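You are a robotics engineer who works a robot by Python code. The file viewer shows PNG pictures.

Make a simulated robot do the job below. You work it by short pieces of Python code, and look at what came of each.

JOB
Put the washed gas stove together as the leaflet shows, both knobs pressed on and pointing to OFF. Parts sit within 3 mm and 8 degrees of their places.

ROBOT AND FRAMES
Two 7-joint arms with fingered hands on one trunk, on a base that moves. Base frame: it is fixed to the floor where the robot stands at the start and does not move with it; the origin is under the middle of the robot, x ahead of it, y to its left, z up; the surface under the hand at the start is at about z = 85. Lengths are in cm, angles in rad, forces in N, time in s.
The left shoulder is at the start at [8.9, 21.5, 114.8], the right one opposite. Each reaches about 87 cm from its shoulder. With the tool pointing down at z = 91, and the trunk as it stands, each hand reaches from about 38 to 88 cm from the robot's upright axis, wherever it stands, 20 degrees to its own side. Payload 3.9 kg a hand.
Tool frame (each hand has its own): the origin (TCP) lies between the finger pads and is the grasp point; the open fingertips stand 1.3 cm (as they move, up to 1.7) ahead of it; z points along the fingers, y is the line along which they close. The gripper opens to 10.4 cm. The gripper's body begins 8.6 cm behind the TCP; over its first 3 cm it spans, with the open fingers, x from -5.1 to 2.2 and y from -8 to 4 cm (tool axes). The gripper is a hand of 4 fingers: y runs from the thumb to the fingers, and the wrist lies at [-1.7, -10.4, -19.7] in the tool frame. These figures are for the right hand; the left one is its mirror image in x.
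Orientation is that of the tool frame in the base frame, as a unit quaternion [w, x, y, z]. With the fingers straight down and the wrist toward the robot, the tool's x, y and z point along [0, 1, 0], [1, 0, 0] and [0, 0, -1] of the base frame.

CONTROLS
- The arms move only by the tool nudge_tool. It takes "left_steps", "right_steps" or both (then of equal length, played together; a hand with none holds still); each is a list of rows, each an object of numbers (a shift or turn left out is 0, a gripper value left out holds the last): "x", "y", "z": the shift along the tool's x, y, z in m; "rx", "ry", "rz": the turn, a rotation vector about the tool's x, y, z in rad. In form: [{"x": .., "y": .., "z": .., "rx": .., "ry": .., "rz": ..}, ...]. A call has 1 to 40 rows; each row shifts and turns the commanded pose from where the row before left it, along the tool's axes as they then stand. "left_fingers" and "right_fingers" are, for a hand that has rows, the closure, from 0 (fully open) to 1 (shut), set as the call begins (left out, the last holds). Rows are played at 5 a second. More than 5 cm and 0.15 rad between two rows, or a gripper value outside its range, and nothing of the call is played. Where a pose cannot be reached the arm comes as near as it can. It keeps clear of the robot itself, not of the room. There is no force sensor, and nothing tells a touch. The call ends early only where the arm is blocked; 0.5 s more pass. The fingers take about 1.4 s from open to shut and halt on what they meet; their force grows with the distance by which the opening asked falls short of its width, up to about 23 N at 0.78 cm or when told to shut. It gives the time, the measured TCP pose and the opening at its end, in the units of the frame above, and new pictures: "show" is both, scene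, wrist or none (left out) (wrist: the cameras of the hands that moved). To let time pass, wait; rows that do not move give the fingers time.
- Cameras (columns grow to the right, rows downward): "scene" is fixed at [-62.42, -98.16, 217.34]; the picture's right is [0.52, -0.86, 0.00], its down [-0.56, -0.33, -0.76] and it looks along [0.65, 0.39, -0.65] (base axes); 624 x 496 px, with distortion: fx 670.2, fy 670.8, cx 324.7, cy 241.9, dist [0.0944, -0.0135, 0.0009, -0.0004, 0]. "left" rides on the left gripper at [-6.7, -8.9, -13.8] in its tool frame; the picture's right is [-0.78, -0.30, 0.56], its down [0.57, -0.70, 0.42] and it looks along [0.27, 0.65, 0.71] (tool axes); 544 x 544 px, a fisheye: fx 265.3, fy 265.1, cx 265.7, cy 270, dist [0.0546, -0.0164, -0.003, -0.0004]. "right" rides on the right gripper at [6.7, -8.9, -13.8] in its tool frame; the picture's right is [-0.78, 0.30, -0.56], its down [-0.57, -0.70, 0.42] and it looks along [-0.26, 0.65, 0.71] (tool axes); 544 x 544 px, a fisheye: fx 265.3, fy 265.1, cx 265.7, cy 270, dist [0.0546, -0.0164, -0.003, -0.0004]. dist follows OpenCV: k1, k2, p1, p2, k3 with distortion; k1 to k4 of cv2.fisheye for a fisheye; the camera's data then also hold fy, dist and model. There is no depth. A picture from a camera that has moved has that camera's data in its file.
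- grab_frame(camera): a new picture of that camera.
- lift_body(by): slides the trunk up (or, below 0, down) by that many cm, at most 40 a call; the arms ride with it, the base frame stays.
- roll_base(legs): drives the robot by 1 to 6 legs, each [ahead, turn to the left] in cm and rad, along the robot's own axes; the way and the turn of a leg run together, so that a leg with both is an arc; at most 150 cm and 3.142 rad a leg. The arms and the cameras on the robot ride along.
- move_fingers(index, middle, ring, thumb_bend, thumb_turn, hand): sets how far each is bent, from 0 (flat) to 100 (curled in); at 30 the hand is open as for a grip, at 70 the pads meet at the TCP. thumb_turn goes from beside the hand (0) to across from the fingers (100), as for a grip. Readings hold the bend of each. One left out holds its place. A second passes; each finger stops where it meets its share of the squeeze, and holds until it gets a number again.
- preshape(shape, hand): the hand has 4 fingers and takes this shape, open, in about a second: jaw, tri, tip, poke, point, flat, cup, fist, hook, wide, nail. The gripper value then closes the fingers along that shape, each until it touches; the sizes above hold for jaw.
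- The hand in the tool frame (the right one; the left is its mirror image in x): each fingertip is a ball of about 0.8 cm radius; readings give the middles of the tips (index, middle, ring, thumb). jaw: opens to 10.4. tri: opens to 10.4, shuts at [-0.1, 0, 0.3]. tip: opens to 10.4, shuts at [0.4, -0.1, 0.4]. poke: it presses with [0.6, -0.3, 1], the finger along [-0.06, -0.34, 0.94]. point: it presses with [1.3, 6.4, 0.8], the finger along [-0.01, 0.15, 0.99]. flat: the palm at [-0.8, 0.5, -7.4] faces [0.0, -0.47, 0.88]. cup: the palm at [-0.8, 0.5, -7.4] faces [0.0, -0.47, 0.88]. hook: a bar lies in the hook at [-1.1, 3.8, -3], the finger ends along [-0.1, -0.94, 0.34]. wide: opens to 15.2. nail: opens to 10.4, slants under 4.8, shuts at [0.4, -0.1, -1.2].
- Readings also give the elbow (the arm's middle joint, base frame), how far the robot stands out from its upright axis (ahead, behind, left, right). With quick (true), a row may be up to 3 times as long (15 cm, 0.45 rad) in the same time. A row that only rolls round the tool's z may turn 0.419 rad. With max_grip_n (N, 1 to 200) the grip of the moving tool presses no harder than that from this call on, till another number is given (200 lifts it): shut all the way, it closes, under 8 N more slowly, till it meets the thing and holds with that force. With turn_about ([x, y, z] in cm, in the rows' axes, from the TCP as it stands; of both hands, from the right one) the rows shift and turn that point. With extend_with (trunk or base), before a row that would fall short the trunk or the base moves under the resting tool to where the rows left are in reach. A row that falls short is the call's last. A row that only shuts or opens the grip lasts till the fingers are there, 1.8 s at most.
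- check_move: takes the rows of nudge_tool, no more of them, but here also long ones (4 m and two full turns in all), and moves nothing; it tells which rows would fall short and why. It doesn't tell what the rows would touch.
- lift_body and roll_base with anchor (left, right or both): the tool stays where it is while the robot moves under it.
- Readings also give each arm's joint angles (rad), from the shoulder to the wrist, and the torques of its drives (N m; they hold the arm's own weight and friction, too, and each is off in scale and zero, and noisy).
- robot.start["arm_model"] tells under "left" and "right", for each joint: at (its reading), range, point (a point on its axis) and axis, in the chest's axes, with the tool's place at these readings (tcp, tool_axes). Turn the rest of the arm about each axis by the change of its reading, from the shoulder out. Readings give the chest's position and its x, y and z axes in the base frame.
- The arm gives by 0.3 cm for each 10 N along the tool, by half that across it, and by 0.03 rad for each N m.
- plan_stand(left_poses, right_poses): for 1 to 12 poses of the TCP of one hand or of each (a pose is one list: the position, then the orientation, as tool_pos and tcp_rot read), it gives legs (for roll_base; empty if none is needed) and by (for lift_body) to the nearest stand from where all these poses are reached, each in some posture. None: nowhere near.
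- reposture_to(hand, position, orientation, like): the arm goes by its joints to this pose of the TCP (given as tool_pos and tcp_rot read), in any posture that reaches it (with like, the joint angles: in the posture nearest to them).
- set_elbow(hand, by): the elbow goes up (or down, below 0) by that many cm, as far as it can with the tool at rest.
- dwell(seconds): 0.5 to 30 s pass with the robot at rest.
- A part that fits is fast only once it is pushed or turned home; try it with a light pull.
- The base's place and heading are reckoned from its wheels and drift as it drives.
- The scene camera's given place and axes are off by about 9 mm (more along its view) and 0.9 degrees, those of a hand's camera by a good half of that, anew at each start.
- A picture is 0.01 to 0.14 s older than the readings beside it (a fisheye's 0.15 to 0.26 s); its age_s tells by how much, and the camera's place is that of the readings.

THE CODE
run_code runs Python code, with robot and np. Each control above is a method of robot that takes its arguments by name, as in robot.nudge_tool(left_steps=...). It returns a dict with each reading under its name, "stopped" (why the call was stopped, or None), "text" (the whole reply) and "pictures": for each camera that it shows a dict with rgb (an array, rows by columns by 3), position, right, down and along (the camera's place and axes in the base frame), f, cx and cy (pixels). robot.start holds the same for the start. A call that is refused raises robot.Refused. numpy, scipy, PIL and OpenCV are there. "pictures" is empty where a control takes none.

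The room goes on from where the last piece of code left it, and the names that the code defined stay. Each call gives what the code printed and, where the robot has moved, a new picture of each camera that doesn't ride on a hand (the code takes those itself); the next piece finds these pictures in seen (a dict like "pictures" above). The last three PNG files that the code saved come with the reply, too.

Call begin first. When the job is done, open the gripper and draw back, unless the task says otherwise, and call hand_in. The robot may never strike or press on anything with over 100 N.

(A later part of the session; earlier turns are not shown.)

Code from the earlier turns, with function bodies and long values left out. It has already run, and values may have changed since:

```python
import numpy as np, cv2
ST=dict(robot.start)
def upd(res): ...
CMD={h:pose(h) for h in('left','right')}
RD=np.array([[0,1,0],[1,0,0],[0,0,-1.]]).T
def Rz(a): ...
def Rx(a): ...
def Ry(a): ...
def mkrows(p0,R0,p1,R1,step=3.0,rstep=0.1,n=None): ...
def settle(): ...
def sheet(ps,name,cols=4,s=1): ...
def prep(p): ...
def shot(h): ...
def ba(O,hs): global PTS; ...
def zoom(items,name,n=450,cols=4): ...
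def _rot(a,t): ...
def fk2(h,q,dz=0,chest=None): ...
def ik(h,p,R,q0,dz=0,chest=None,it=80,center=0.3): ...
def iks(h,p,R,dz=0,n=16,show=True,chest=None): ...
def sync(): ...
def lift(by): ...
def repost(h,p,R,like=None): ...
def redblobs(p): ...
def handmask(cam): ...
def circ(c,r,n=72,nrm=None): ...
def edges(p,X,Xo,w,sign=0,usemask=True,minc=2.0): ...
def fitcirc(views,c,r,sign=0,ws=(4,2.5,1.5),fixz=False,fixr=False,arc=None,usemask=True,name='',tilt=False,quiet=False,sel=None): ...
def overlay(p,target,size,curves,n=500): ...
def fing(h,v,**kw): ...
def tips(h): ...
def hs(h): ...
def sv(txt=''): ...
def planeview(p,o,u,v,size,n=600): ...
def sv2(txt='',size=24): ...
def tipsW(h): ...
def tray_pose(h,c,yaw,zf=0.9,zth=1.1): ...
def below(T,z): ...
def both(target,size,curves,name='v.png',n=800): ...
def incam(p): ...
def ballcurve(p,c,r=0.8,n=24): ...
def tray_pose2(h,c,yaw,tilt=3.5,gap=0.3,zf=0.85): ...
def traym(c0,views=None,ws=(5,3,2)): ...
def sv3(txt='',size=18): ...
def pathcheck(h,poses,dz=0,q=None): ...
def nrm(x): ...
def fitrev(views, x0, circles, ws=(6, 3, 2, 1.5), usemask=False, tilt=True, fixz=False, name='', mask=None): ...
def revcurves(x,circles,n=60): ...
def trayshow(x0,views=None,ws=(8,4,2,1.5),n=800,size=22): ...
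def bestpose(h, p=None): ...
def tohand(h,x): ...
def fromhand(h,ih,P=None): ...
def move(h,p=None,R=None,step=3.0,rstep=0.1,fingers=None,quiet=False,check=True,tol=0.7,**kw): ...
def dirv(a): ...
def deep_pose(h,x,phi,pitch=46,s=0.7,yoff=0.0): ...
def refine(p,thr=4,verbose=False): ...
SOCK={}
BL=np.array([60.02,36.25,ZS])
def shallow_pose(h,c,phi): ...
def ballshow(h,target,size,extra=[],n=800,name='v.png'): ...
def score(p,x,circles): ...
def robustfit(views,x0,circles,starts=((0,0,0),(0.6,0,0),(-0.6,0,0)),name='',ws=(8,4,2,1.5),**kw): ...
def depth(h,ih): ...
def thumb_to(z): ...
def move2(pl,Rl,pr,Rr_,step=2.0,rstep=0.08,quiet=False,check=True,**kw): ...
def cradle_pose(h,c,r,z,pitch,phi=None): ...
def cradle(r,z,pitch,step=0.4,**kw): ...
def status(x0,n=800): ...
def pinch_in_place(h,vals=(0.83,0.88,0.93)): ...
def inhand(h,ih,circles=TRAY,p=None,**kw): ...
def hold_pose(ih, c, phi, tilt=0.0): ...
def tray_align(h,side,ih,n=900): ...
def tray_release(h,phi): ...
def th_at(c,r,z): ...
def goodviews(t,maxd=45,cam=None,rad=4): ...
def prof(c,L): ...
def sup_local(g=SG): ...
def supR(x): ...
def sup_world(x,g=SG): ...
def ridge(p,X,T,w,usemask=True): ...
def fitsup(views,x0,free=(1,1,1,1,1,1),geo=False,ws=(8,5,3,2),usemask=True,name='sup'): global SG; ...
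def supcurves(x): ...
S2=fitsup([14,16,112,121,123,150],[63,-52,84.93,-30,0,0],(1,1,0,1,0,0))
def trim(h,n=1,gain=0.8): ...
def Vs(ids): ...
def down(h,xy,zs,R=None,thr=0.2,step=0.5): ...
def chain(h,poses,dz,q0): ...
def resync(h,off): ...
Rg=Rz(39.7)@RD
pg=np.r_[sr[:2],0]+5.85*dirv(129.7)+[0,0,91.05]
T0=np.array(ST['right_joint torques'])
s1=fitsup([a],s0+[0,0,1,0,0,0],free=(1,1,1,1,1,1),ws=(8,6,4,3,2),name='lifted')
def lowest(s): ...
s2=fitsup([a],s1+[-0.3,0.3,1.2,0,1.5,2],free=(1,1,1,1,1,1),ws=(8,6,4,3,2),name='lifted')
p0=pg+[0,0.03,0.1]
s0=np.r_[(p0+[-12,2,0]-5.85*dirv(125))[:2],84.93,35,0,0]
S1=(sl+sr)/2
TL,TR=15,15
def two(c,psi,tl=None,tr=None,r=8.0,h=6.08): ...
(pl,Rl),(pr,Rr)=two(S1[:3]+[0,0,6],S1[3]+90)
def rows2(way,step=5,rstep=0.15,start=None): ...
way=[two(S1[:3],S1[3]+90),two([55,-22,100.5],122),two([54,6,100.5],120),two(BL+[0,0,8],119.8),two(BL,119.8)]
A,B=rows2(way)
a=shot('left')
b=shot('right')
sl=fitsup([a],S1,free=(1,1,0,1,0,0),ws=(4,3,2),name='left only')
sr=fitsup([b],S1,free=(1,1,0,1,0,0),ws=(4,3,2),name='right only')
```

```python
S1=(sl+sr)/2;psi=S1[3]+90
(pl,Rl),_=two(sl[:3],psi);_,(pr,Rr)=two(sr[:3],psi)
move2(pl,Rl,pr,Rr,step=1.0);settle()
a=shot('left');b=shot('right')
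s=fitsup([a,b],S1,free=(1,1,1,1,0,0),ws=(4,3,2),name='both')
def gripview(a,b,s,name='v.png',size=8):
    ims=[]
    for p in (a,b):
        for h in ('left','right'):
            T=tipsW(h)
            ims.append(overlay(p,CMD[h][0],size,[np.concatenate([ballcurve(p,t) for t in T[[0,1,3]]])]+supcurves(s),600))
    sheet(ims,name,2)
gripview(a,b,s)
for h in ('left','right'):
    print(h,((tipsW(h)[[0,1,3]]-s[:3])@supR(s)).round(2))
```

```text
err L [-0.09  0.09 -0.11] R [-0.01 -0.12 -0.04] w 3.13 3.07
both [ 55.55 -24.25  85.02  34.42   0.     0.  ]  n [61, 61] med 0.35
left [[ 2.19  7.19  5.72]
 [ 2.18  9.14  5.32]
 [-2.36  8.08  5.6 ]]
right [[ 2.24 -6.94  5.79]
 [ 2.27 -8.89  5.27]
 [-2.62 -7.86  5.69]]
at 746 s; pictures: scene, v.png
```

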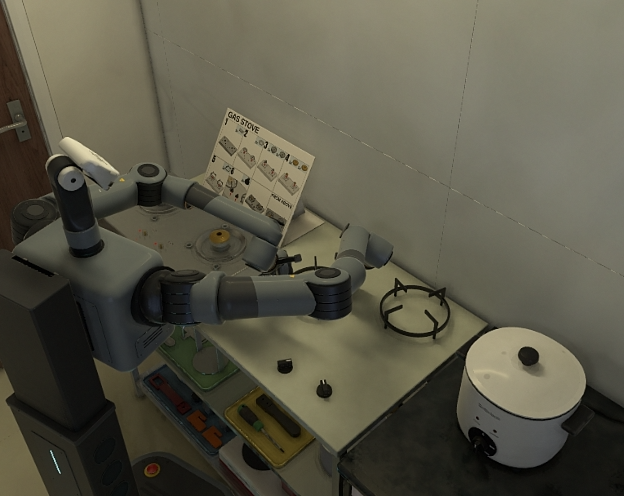

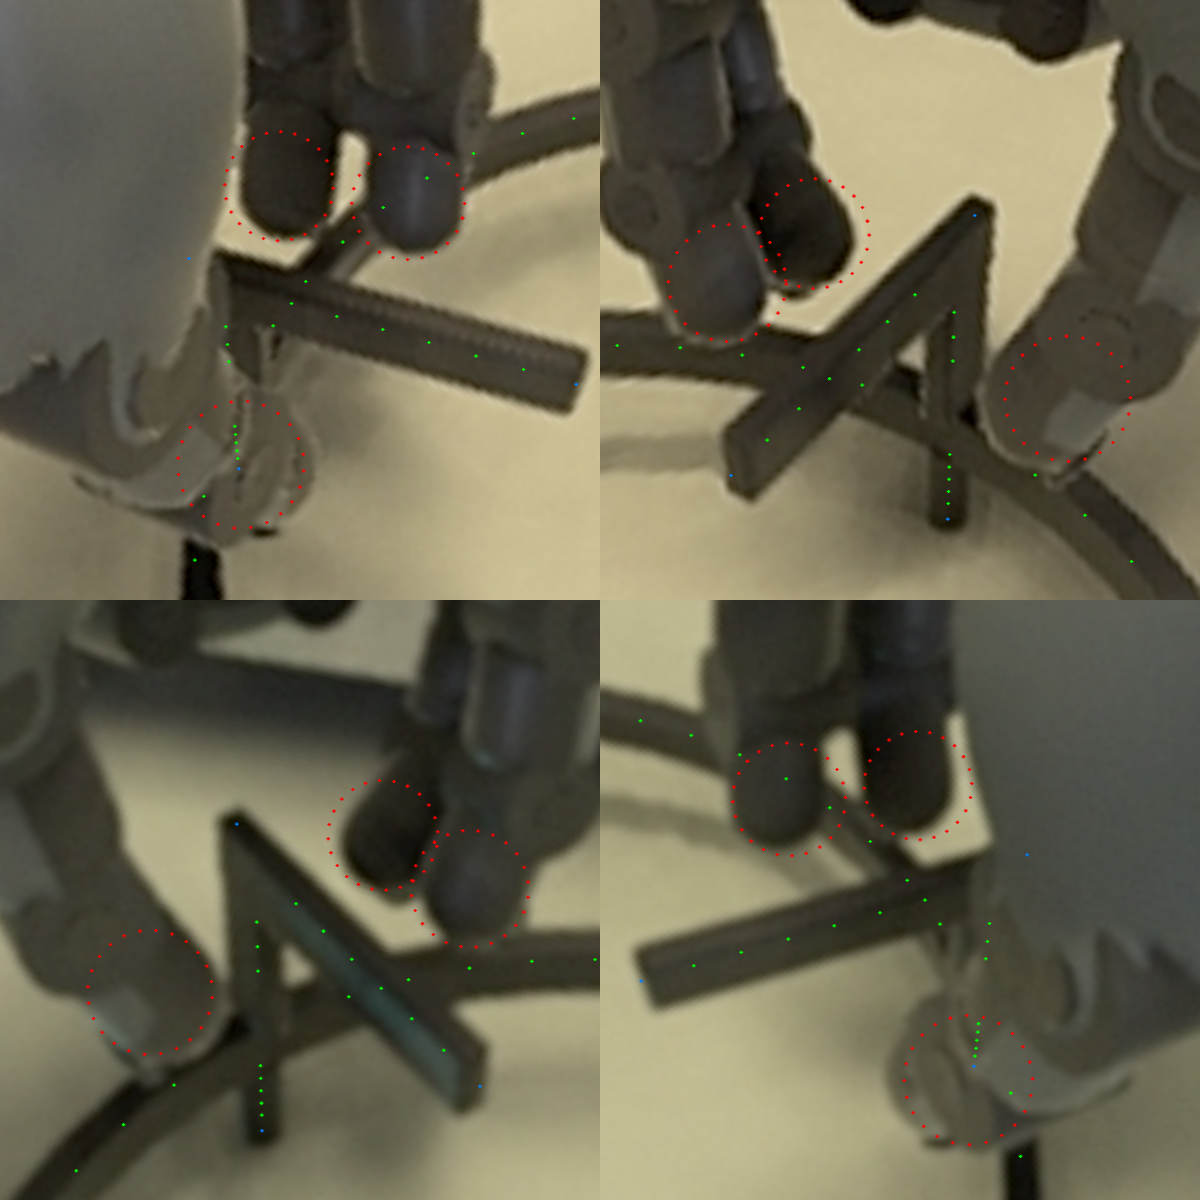

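```python
move2(pl+[0,0,0.15],Rl,pr+[0,0,0.15],Rr,quiet=True)
upd(robot.nudge_tool(left_steps=[{}],right_steps=[{}],left_fingers=1.0,right_fingers=1.0,max_grip_n=30));settle();hs('left');hs('right')
a=shot('left');b=shot('right')
s0=fitsup([a,b],s,ws=(4,3,2),name='gripped')
def shift2(d,step=0.5,**kw): move2(CMD['left'][0]+d,None,CMD['right'][0]+d,None,step=step,**kw)
shift2(np.array([0,0,2.]));settle();hs('left');hs('right')
a=shot('left');b=shot('right')
s1=fitsup([a,b],s0+[0,0,1.9,0,0,0],ws=(6,4,3,2),name='lifted');print(lowest(s1))
upd(robot.dwell(seconds=4))
a=shot('left');b=shot('right')
s2=fitsup([a,b],s1,ws=(4,3,2),name='4 s later');hs('left');hs('right')
gripview(a,b,s2)
```

```text
left tri w 0.0 bend [70.0, 70.0, 100.0, 68.0, 100.0] [[-0.62, 0.69, 0.35], [1.17, 0.64, 0.38], [2.97, -0.52, -6.43], [0.0, -0.88, 0.27]]
right tri w 0.04 bend [70.0, 71.0, 100.0, 68.0, 100.0] [[0.65, 0.45, 0.4], [-1.07, 0.6, 0.3], [-3.05, -0.46, -6.39], [0.05, -1.01, 0.21]]
gripped [ 55.42 -24.3   84.88  34.72   0.14  -0.11]  n [61, 57] med 0.42
err L [ 0.01 -0.04 -0.11] R [ 0.02 -0.02 -0.14] w 0.0 0.04
left tri w 0.0 bend [70.0, 70.0, 100.0, 68.0, 100.0] [[-0.62, 0.69, 0.35], [1.17, 0.64, 0.38], [2.97, -0.52, -6.43], [0.0, -0.88, 0.27]]
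right tri w 0.04 bend [70.0, 71.0, 100.0, 68.0, 100.0] [[0.72, 0.55, 0.34], [-1.07, 0.6, 0.3], [-3.05, -0.46, -6.39], [0.05, -1.01, 0.21]]
lifted [ 55.15 -24.3   86.99  34.75  -1.53   3.29]  n [59, 58] med 0.27
[[ 62.7  -19.06  86.42]
 [ 49.91 -16.74  87.09]
 [ 47.61 -29.53  87.56]
 [ 60.39 -31.86  86.89]]
4 s later [ 55.14 -24.29  86.98  34.7   -1.44   3.29]  n [60, 59] med 0.24
left tri w 0.0 bend [70.0, 70.0, 100.0, 68.0, 100.0] [[-0.62, 0.69, 0.35], [1.17, 0.64, 0.38], [2.97, -0.52, -6.43], [0.0, -0.88, 0.27]]
right tri w 0.04 bend [70.0, 71.0, 100.0, 68.0, 100.0] [[0.72, 0.55, 0.34], [-1.07, 0.6, 0.3], [-3.01, -0.39, -6.36], [0.05, -1.01, 0.21]]
at 755 s; pictures: scene, v.png
```

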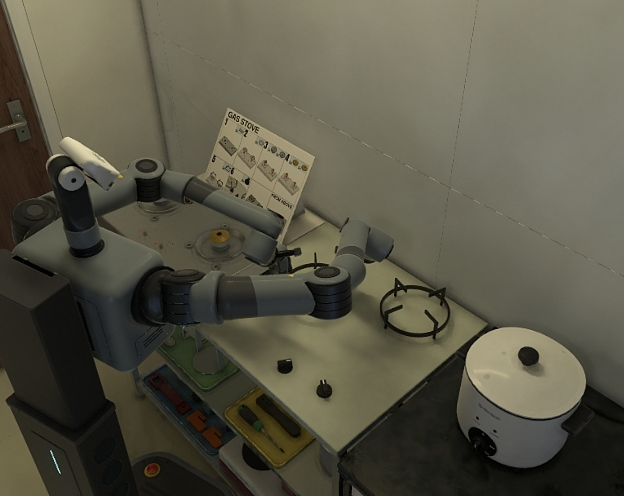

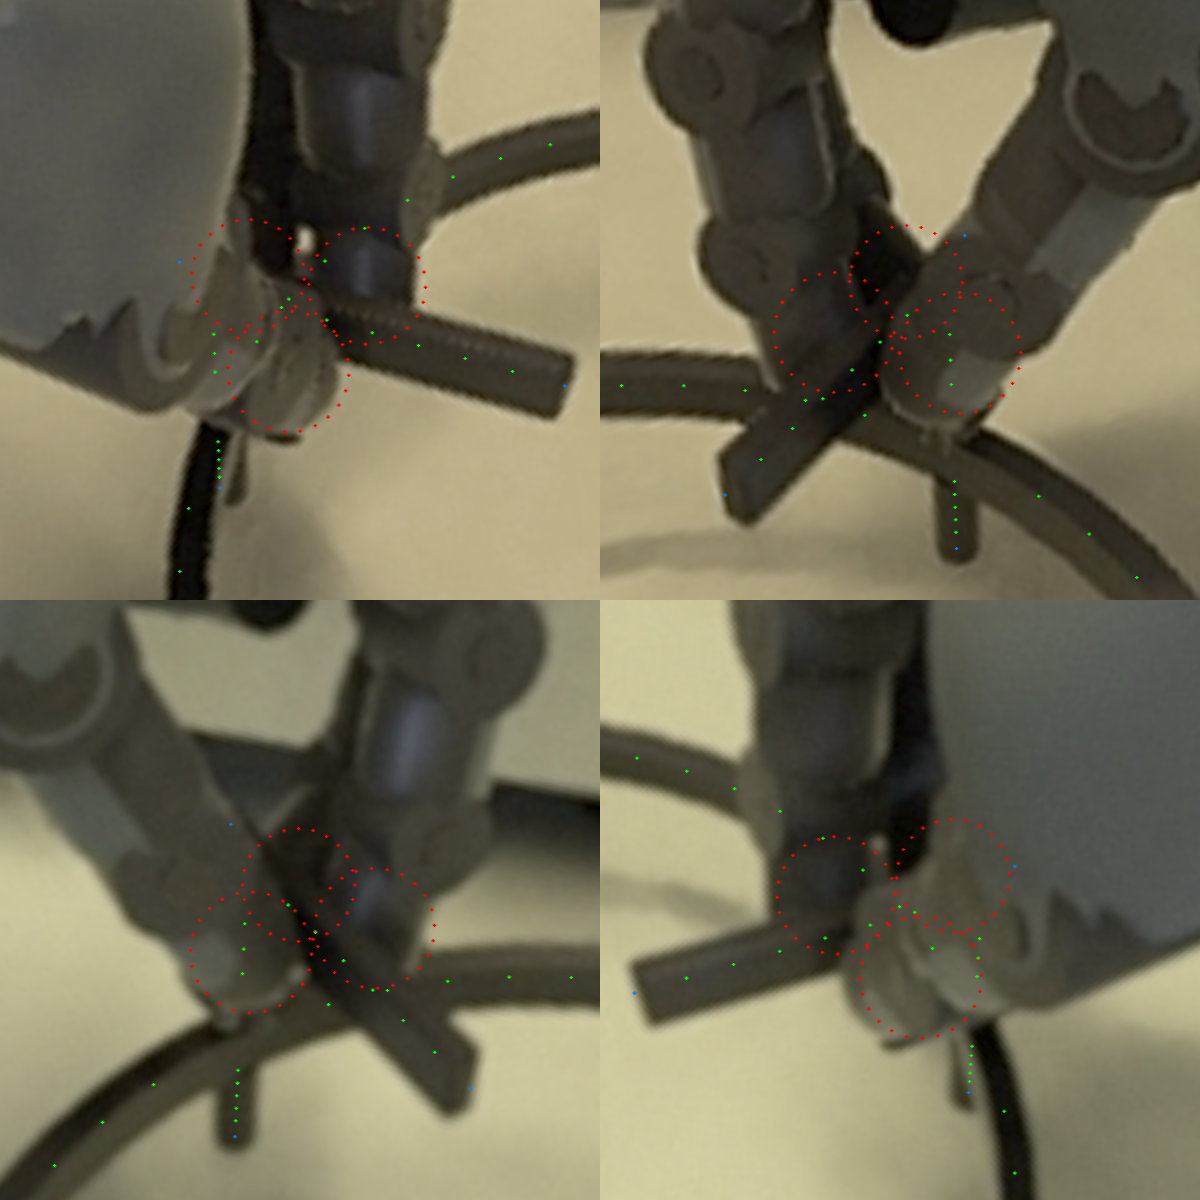

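```python
REL={}
def setrel(s):
    R=supR(s)
    for h in('left','right'): REL[h]=(R.T@(CMD[h][0]-s[:3]),R.T@CMD[h][1])
def hands(s):
    s=np.array(s,float);R=supR(s);return [(s[:3]+R@REL[h][0],R@REL[h][1]) for h in('left','right')]
def carry(s,step=1.5,rstep=0.04,**kw):
    global SC
    (pl,Rl),(pr,Rr)=hands(s);move2(pl,Rl,pr,Rr,step=step,rstep=rstep,**kw);SC=np.array(s,float)
def supsee(s0=None,ref=True,ws=(6,4,3,2),show=True,size=26):
    s0=SC if s0 is None else s0
    a=shot('left');b=shot('right')
    if ref: a,b=refine(a),refine(b)
    s=fitsup([a,b],s0,ws=ws,name='support')
    if show: sheet([overlay(p,s[:3]+[0,0,3],size,supcurves(s),800) for p in (a,b)],'v.png',2)
    return s,a,b
setrel(s2)
way=[[55,-23,93,33,0,0],[55,-21,100.5,32,0,0],[54,-5,100.5,30,0,0],[55,12,100.5,30,0,0],[60,36.23,100.5,29.9,0,0],[60,36.23,92.4,29.9,0,0]]
A,B=rows2([hands(w) for w in way]);print(robot.check_move(left_steps=A,right_steps=B)['text'][:200])
for w in way[:3]:
    carry(w);settle();s,a,b=supsee(ref=False)
    if np.linalg.norm(s[:3]-SC[:3])>0.7 or np.abs(s[4:]).max()>4: break
print(ST['left_joint angles'],ST['right_joint angles'],ST['left_elbow'],ST['right_elbow'])
```

```text
every row is in reach
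left fingertips at the last pose, as now bent (base frame): [[57.0, 42.7, 98.4], [56.2, 44.2, 97.9], [53.1, 46.7, 103.8], [55.3, 42.6, 98.3]]
right fingertips at the last pose, a
err L [ 0.11 -0.08 -0.1 ] R [-0.    0.02 -0.11] w 0.0 0.04
support [ 54.89 -23.14  93.16  32.9   -0.23   0.39]  n [62, 58] med 0.55
err L [-0.09  0.11 -0.01] R [-0.    0.05  0.09] w 0.0 0.04
support [ 54.95 -21.09 100.54  31.59   0.     0.06]  n [61, 55] med 0.14
err L [0.02 0.21 0.04] R [-0.01  0.07 -0.01] w 0.0 0.04
support [ 53.89  -5.06 100.63  29.9   -0.42   0.44]  n [59, 58] med 0.24
[1.599, 0.962, -1.267, 2.066, -2.101, 1.593, -1.101] [1.471, 1.424, -1.414, 2.093, 1.585, -0.667, 0.599] [33.56, 35.87, 128.83] [24.22, -45.97, 128.64]
at 763 s; pictures: scene, v.png
```

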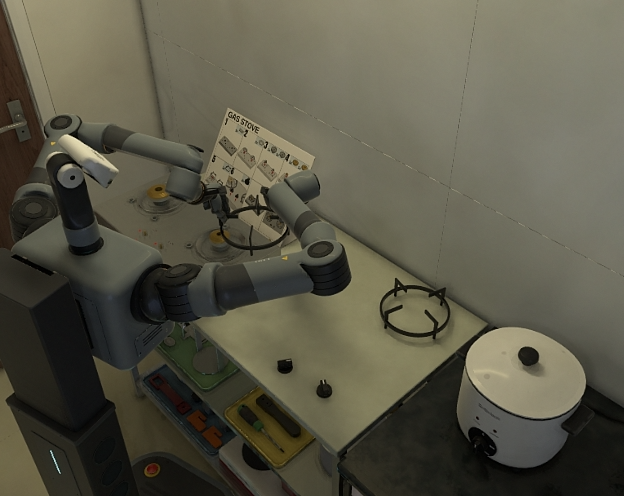

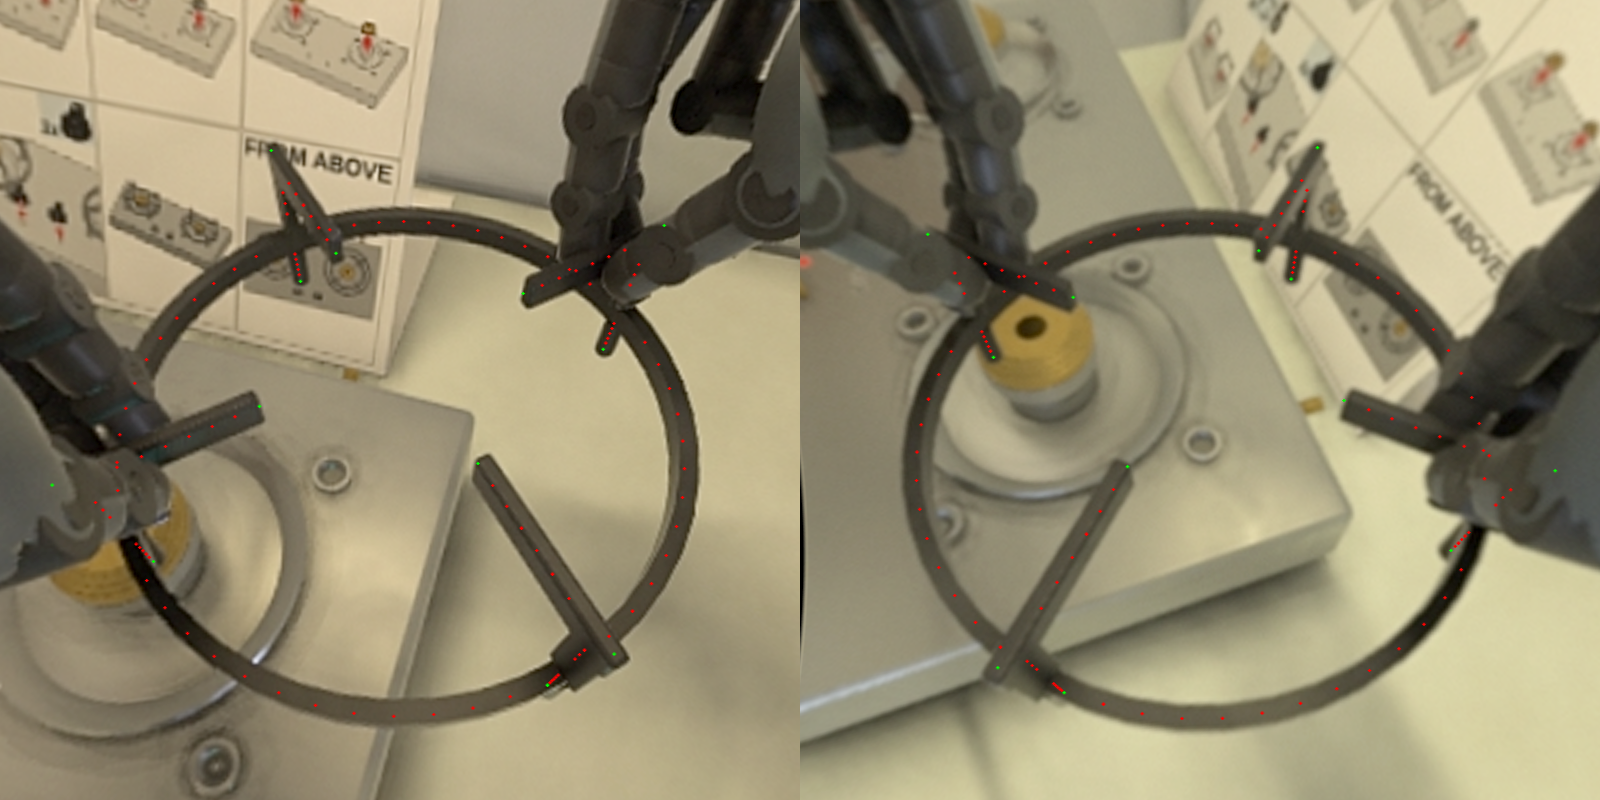

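```python
for w in way[3:5]+[[60,36.23,95,29.9,0,0]]:
    carry(w);settle();s,a,b=supsee()
    if np.linalg.norm(s[:3]-SC[:3])>0.7 or np.abs(s[4:]).max()>4: break
print(ST['left_joint angles'],ST['right_joint angles'],ST['left_elbow'],ST['right_elbow'])
print(lowest(s));print([SOCK['L',k][:3].round(2) for k in range(4)])
```

```text
err L [-0.03 -0.01 -0.12] R [-0.    0.1  -0.09] w 0.0 0.04
support [ 54.95  11.92 100.49  29.58  -0.62   0.45]  n [62, 57] med 0.16
err L [-0.02  0.04 -0.12] R [ 0.02 -0.05 -0.31] w 0.0 0.04
support [ 59.88  36.24 100.4   29.6    0.06   1.37]  n [57, 57] med 0.32
err L [ 0.05 -0.02  0.04] R [0.07 0.04 0.03] w 0.0 0.04
support [59.78 36.17 94.91 29.65 -0.59  2.18]  n [60, 55] med 0.31
[1.571, 1.922, -1.799, 1.792, -1.677, 0.609, -2.215] [1.724, 0.017, -1.527, 0.876, 1.44, -0.709, 0.913] [10.75, 49.99, 129.45] [35.87, -10.07, 122.25]
[[67.77 40.72 94.56]
 [55.23 44.16 95.  ]
 [51.79 31.62 95.26]
 [64.33 28.17 94.82]]
[array([67.96, 40.81, 92.93]), array([55.42, 44.19, 92.94]), array([52.02, 31.66, 92.91]), array([64.59, 28.26, 92.9 ])]
at 776 s; pictures: scene, v.png
```

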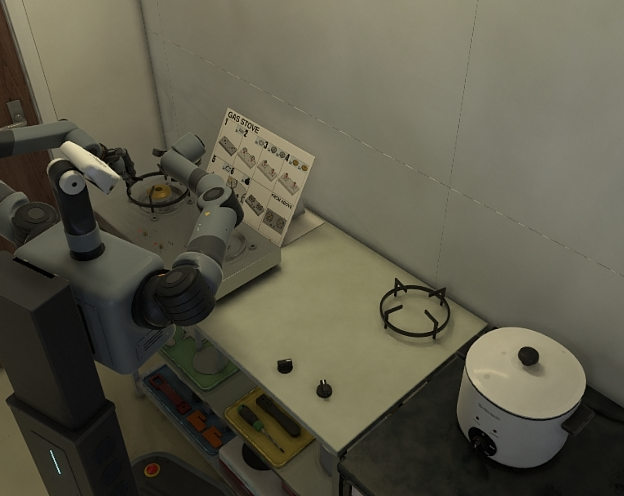

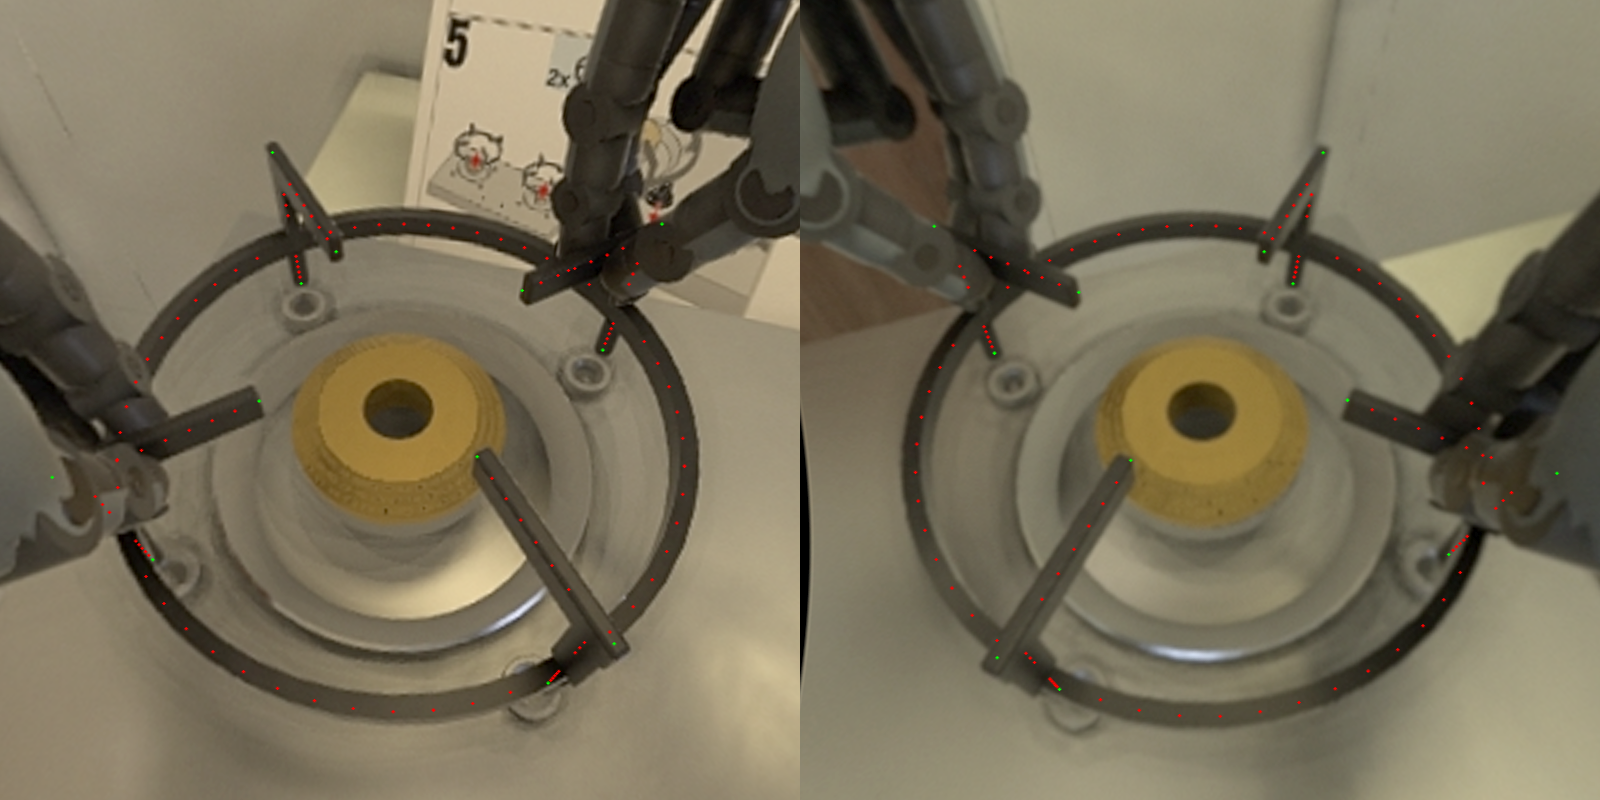

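```python
TG=np.r_[np.mean([SOCK['L',k][:2] for k in range(4)],0),92.4,29.9,0,0];print(TG)
setrel(s);carry(TG+[0,0,1.0,0,0,0],step=0.5,rstep=0.015);settle();s,a,b=supsee(show=False)
print(lowest(s))
def feetview(a,b,side,s,name='v.png'):
    F=lowest(s)
    sheet([overlay(p,SOCK[side,k][:3],4.5,[circ(SOCK[side,k][:3],0.7,24),F[k:k+1]],400) for p in (a,b) for k in range(4)],name,4)
feetview(a,b,'L',s)
```

```text
[59.996 36.23  92.4   29.9    0.     0.   ]
err L [ 0.01  0.13 -0.08] R [ 0.08  0.   -0.33] w 0.0 0.04
support [60.   36.23 93.36 29.73  0.34 -0.19]  n [57, 55] med 0.25
[[67.99 40.8  93.42]
 [55.43 44.22 93.39]
 [52.01 31.67 93.31]
 [64.56 28.25 93.33]]
at 778 s; pictures: scene, v.png
```

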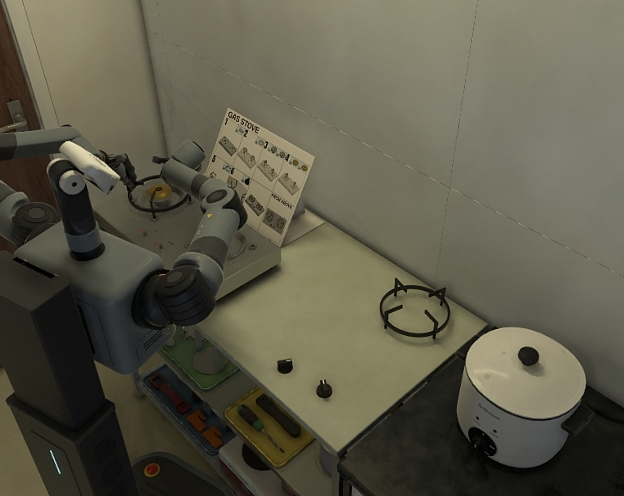

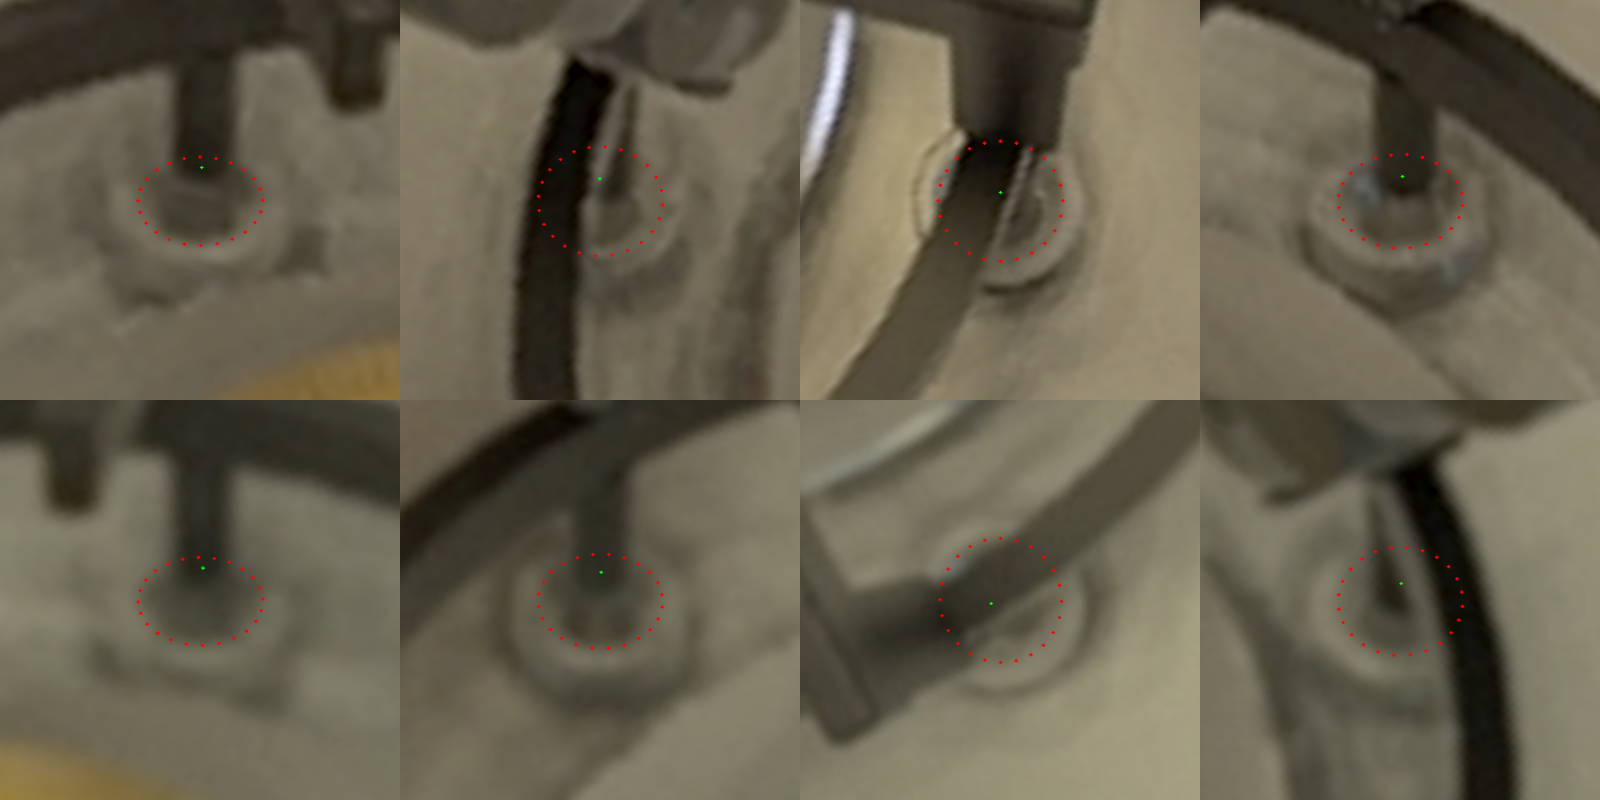

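```python
T0=np.r_[ST['left_joint torques'],ST['right_joint torques']]
for z in (92.9,92.55,92.35,92.2):
    carry(np.r_[TG[:2],z,TG[3:]],step=0.3);settle();s,a,b=supsee(np.r_[TG[:2],max(z,92.4),TG[3:]],show=False,ws=(3,2))
    print(z,(np.r_[ST['left_joint torques'],ST['right_joint torques']]-T0).round(1))
    if s[2]>z+0.12: break
feetview(a,b,'L',s)
```

```text
err L [-0.05  0.13  0.01] R [ 0.02 -0.03 -0.27] w 0.0 0.04
support [59.99 36.21 92.86 29.97  0.36 -0.1 ]  n [59, 54] med 0.33
92.9 [-0.3  1.1 -0.7  0.2 -0.   0.1 -0.1  0.   0.8 -0.1 -0.1 -0.1 -0.1 -0. ]
err L [-0.05  0.07  0.01] R [ 0.07  0.04 -0.26] w 0.0 0.04
support [59.91 36.22 92.56 29.9   0.22  0.26]  n [59, 56] med 0.36
92.55 [-0.5  1.  -0.9 -0.2 -0.1  0.1  0.  -0.3  0.7 -0.1  0.1  0.1 -0.1 -0. ]
err L [-0.09  0.1   0.  ] R [ 0.06  0.04 -0.09] w 0.0 0.04
support [59.89 36.18 92.5  30.01 -0.25  0.38]  n [58, 56] med 0.34
92.35 [-0.9  0.8 -1.1  0.5  0.1  0.2 -0.1 -1.2 -0.2 -0.8  0.3  0.3 -0.3 -0. ]
at 782 s; pictures: scene, v.png
```

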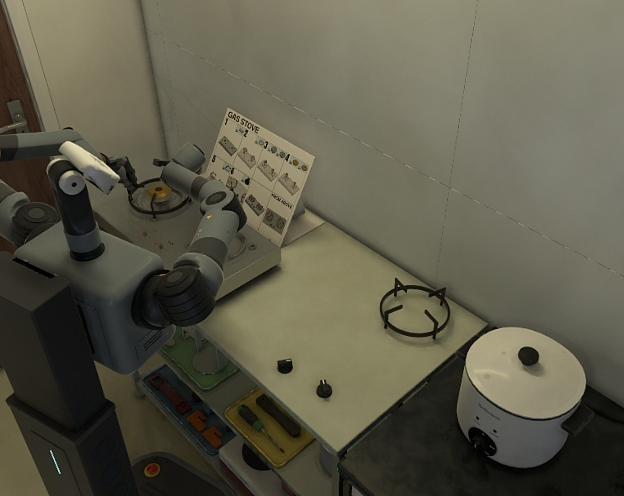

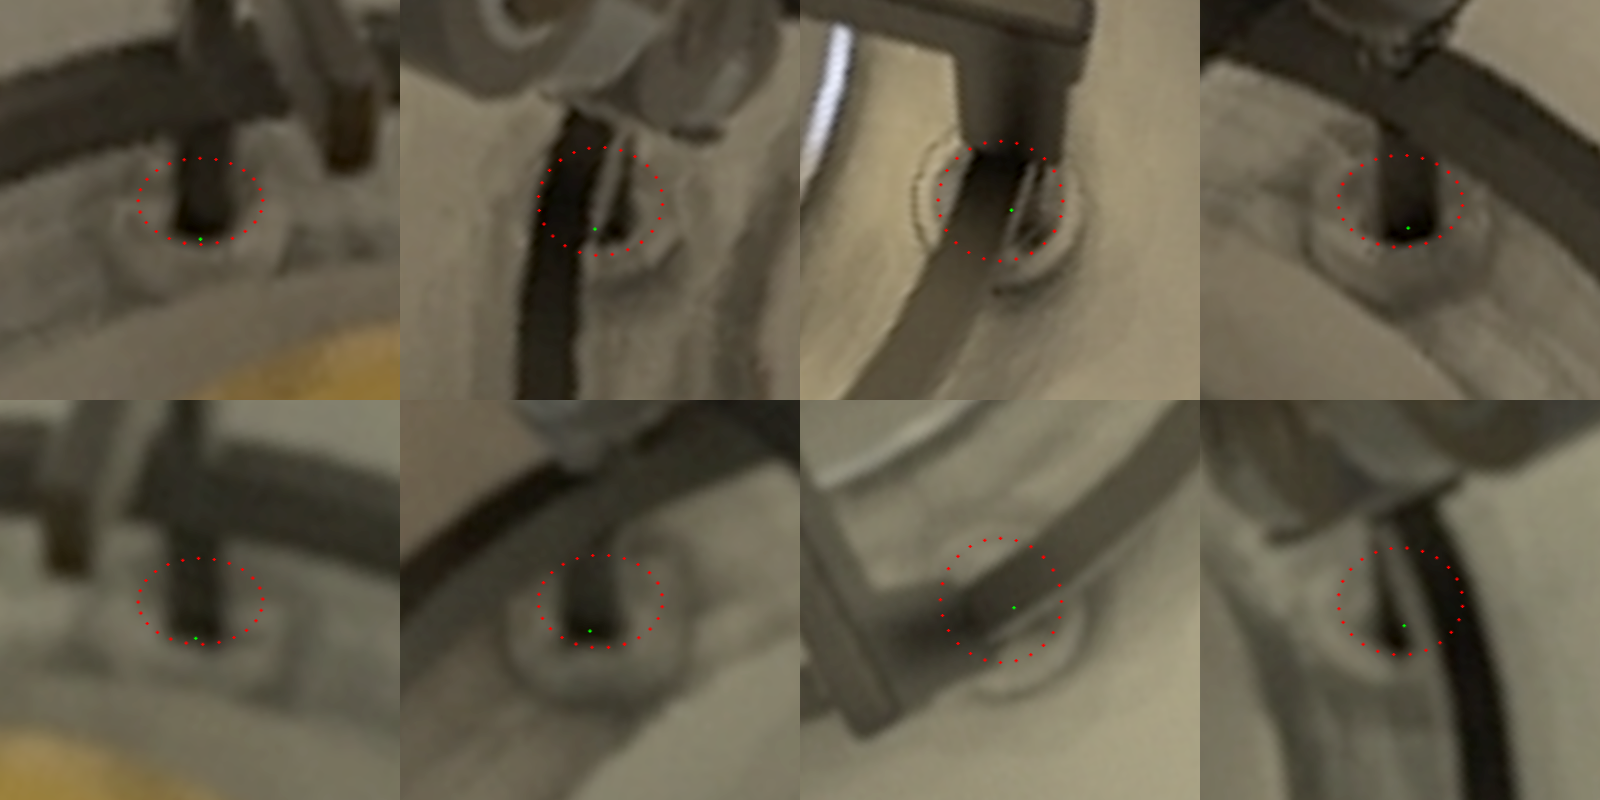

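```python
carry(np.r_[TG[:2]+[0.06,0.02],92.4,TG[3:]],step=0.3)
upd(robot.nudge_tool(left_steps=[{}],right_steps=[{}],left_fingers=0.72,right_fingers=0.72));settle()
shift2(np.array([0,0,7.]),step=1.2);settle()
s,a,b=supsee(TG,ws=(3,2));print(lowest(s));SL_final=s
feetview(a,b,'L',s,'v1.png')
```

```text
err L [-0.12  0.08 -0.06] R [ 0.04  0.02 -0.14] w 0.0 0.04
err L [-0.11  0.2  -0.04] R [-0.01  0.01 -0.31] w 2.86 2.94
support [59.98 36.17 92.51 29.6  -0.17  0.33]  n [69, 65] med 0.22
[[67.98 40.71 92.45]
 [55.44 44.17 92.51]
 [51.98 31.62 92.57]
 [64.52 28.17 92.51]]
at 787 s; pictures: scene, v.png, v1.png
```

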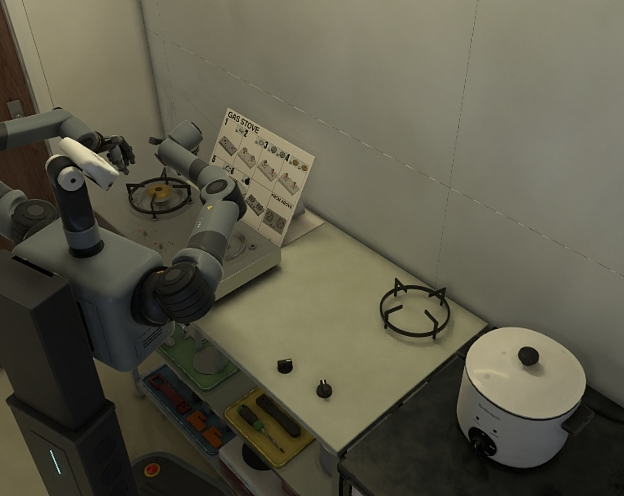

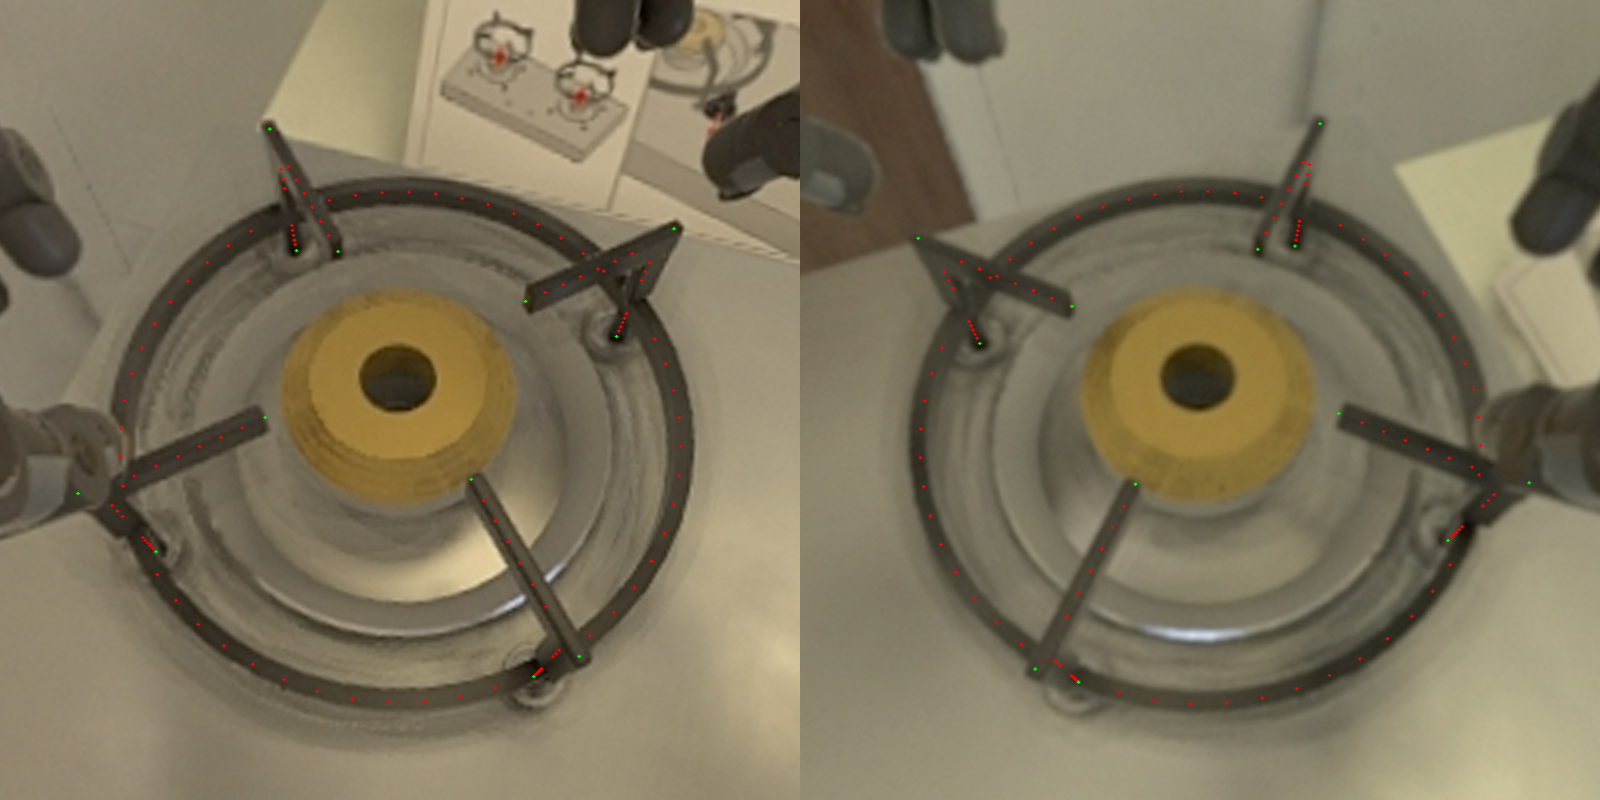

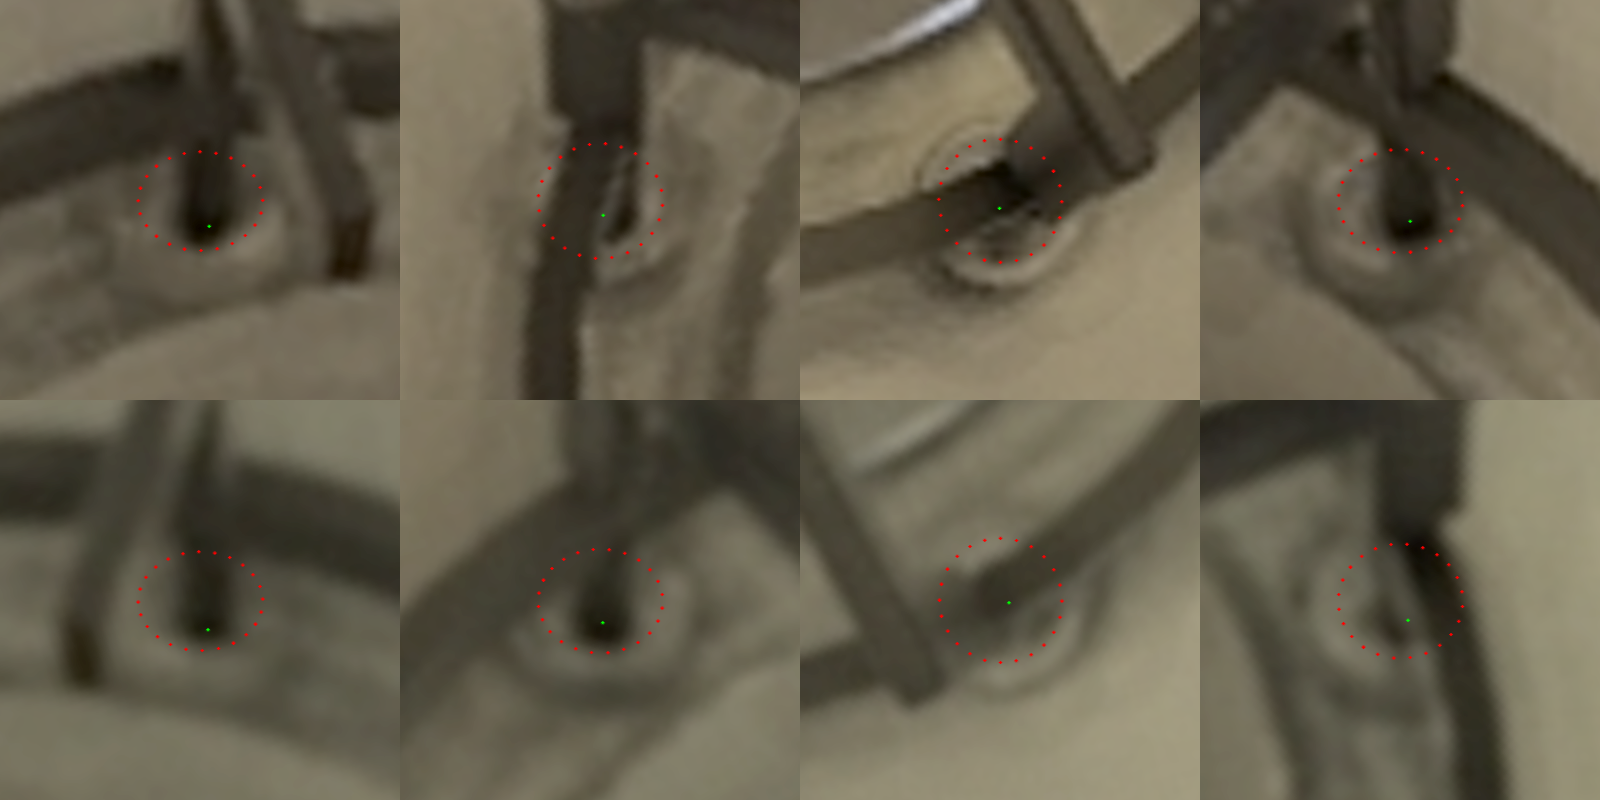

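```python
move('right',[56,5,108],Rz(30)@RD@Ry(10))
move('right',[55,-30,104],Rz(45)@RD)
Rg=Rz(60)@RD
pg=np.r_[S2[:2],0]+5.85*dirv(150)+[0,0,96]
move('right',pg,Rg)
move('left',[52,20,108],Rz(0)@RD@Ry(-8))
move('left',[48,-10,103],Rz(-50)@RD@Rx(-20));settle()
a=shot('left');b=shot('right')
sr=fitsup([b],S2,free=(1,1,0,1,0,0),ws=(6,4,3,2),name='right only')
sl=fitsup([a],S2,free=(1,1,0,1,0,0),ws=(4,3,2),name='left only')
sheet([overlay(p,np.r_[S2[:2],89],26,supcurves(sr),800) for p in (a,b)],'v.png',2)
```

```text
right at [ 55.86   4.92 107.79] err [-0.14 -0.08 -0.21] [-0.  -0.2  0.1] w 2.94
right at [ 55.03 -29.9  104.15] err [0.03 0.1  0.15] [-0.  -0.1 -0.4] w 2.94
right at [ 57.24 -48.48  96.19] err [-0.08  0.    0.19] [-0.1  0.4 -0.1] w 2.94
left at [ 51.86  20.23 107.84] err [-0.14  0.23 -0.16] [ 0.  -0.2  0.2] w 2.86
left at [ 47.88  -9.94 102.7 ] err [-0.12  0.06 -0.3 ] [ 0.3 -0.1 -0.2] w 2.86
right only [ 62.42 -51.32  84.93 -30.25   0.     0.  ]  n [67] med 0.25
left only [ 62.55 -51.64  84.93 -30.1    0.     0.  ]  n [87] med 0.13
at 801 s; pictures: scene, v.png
```

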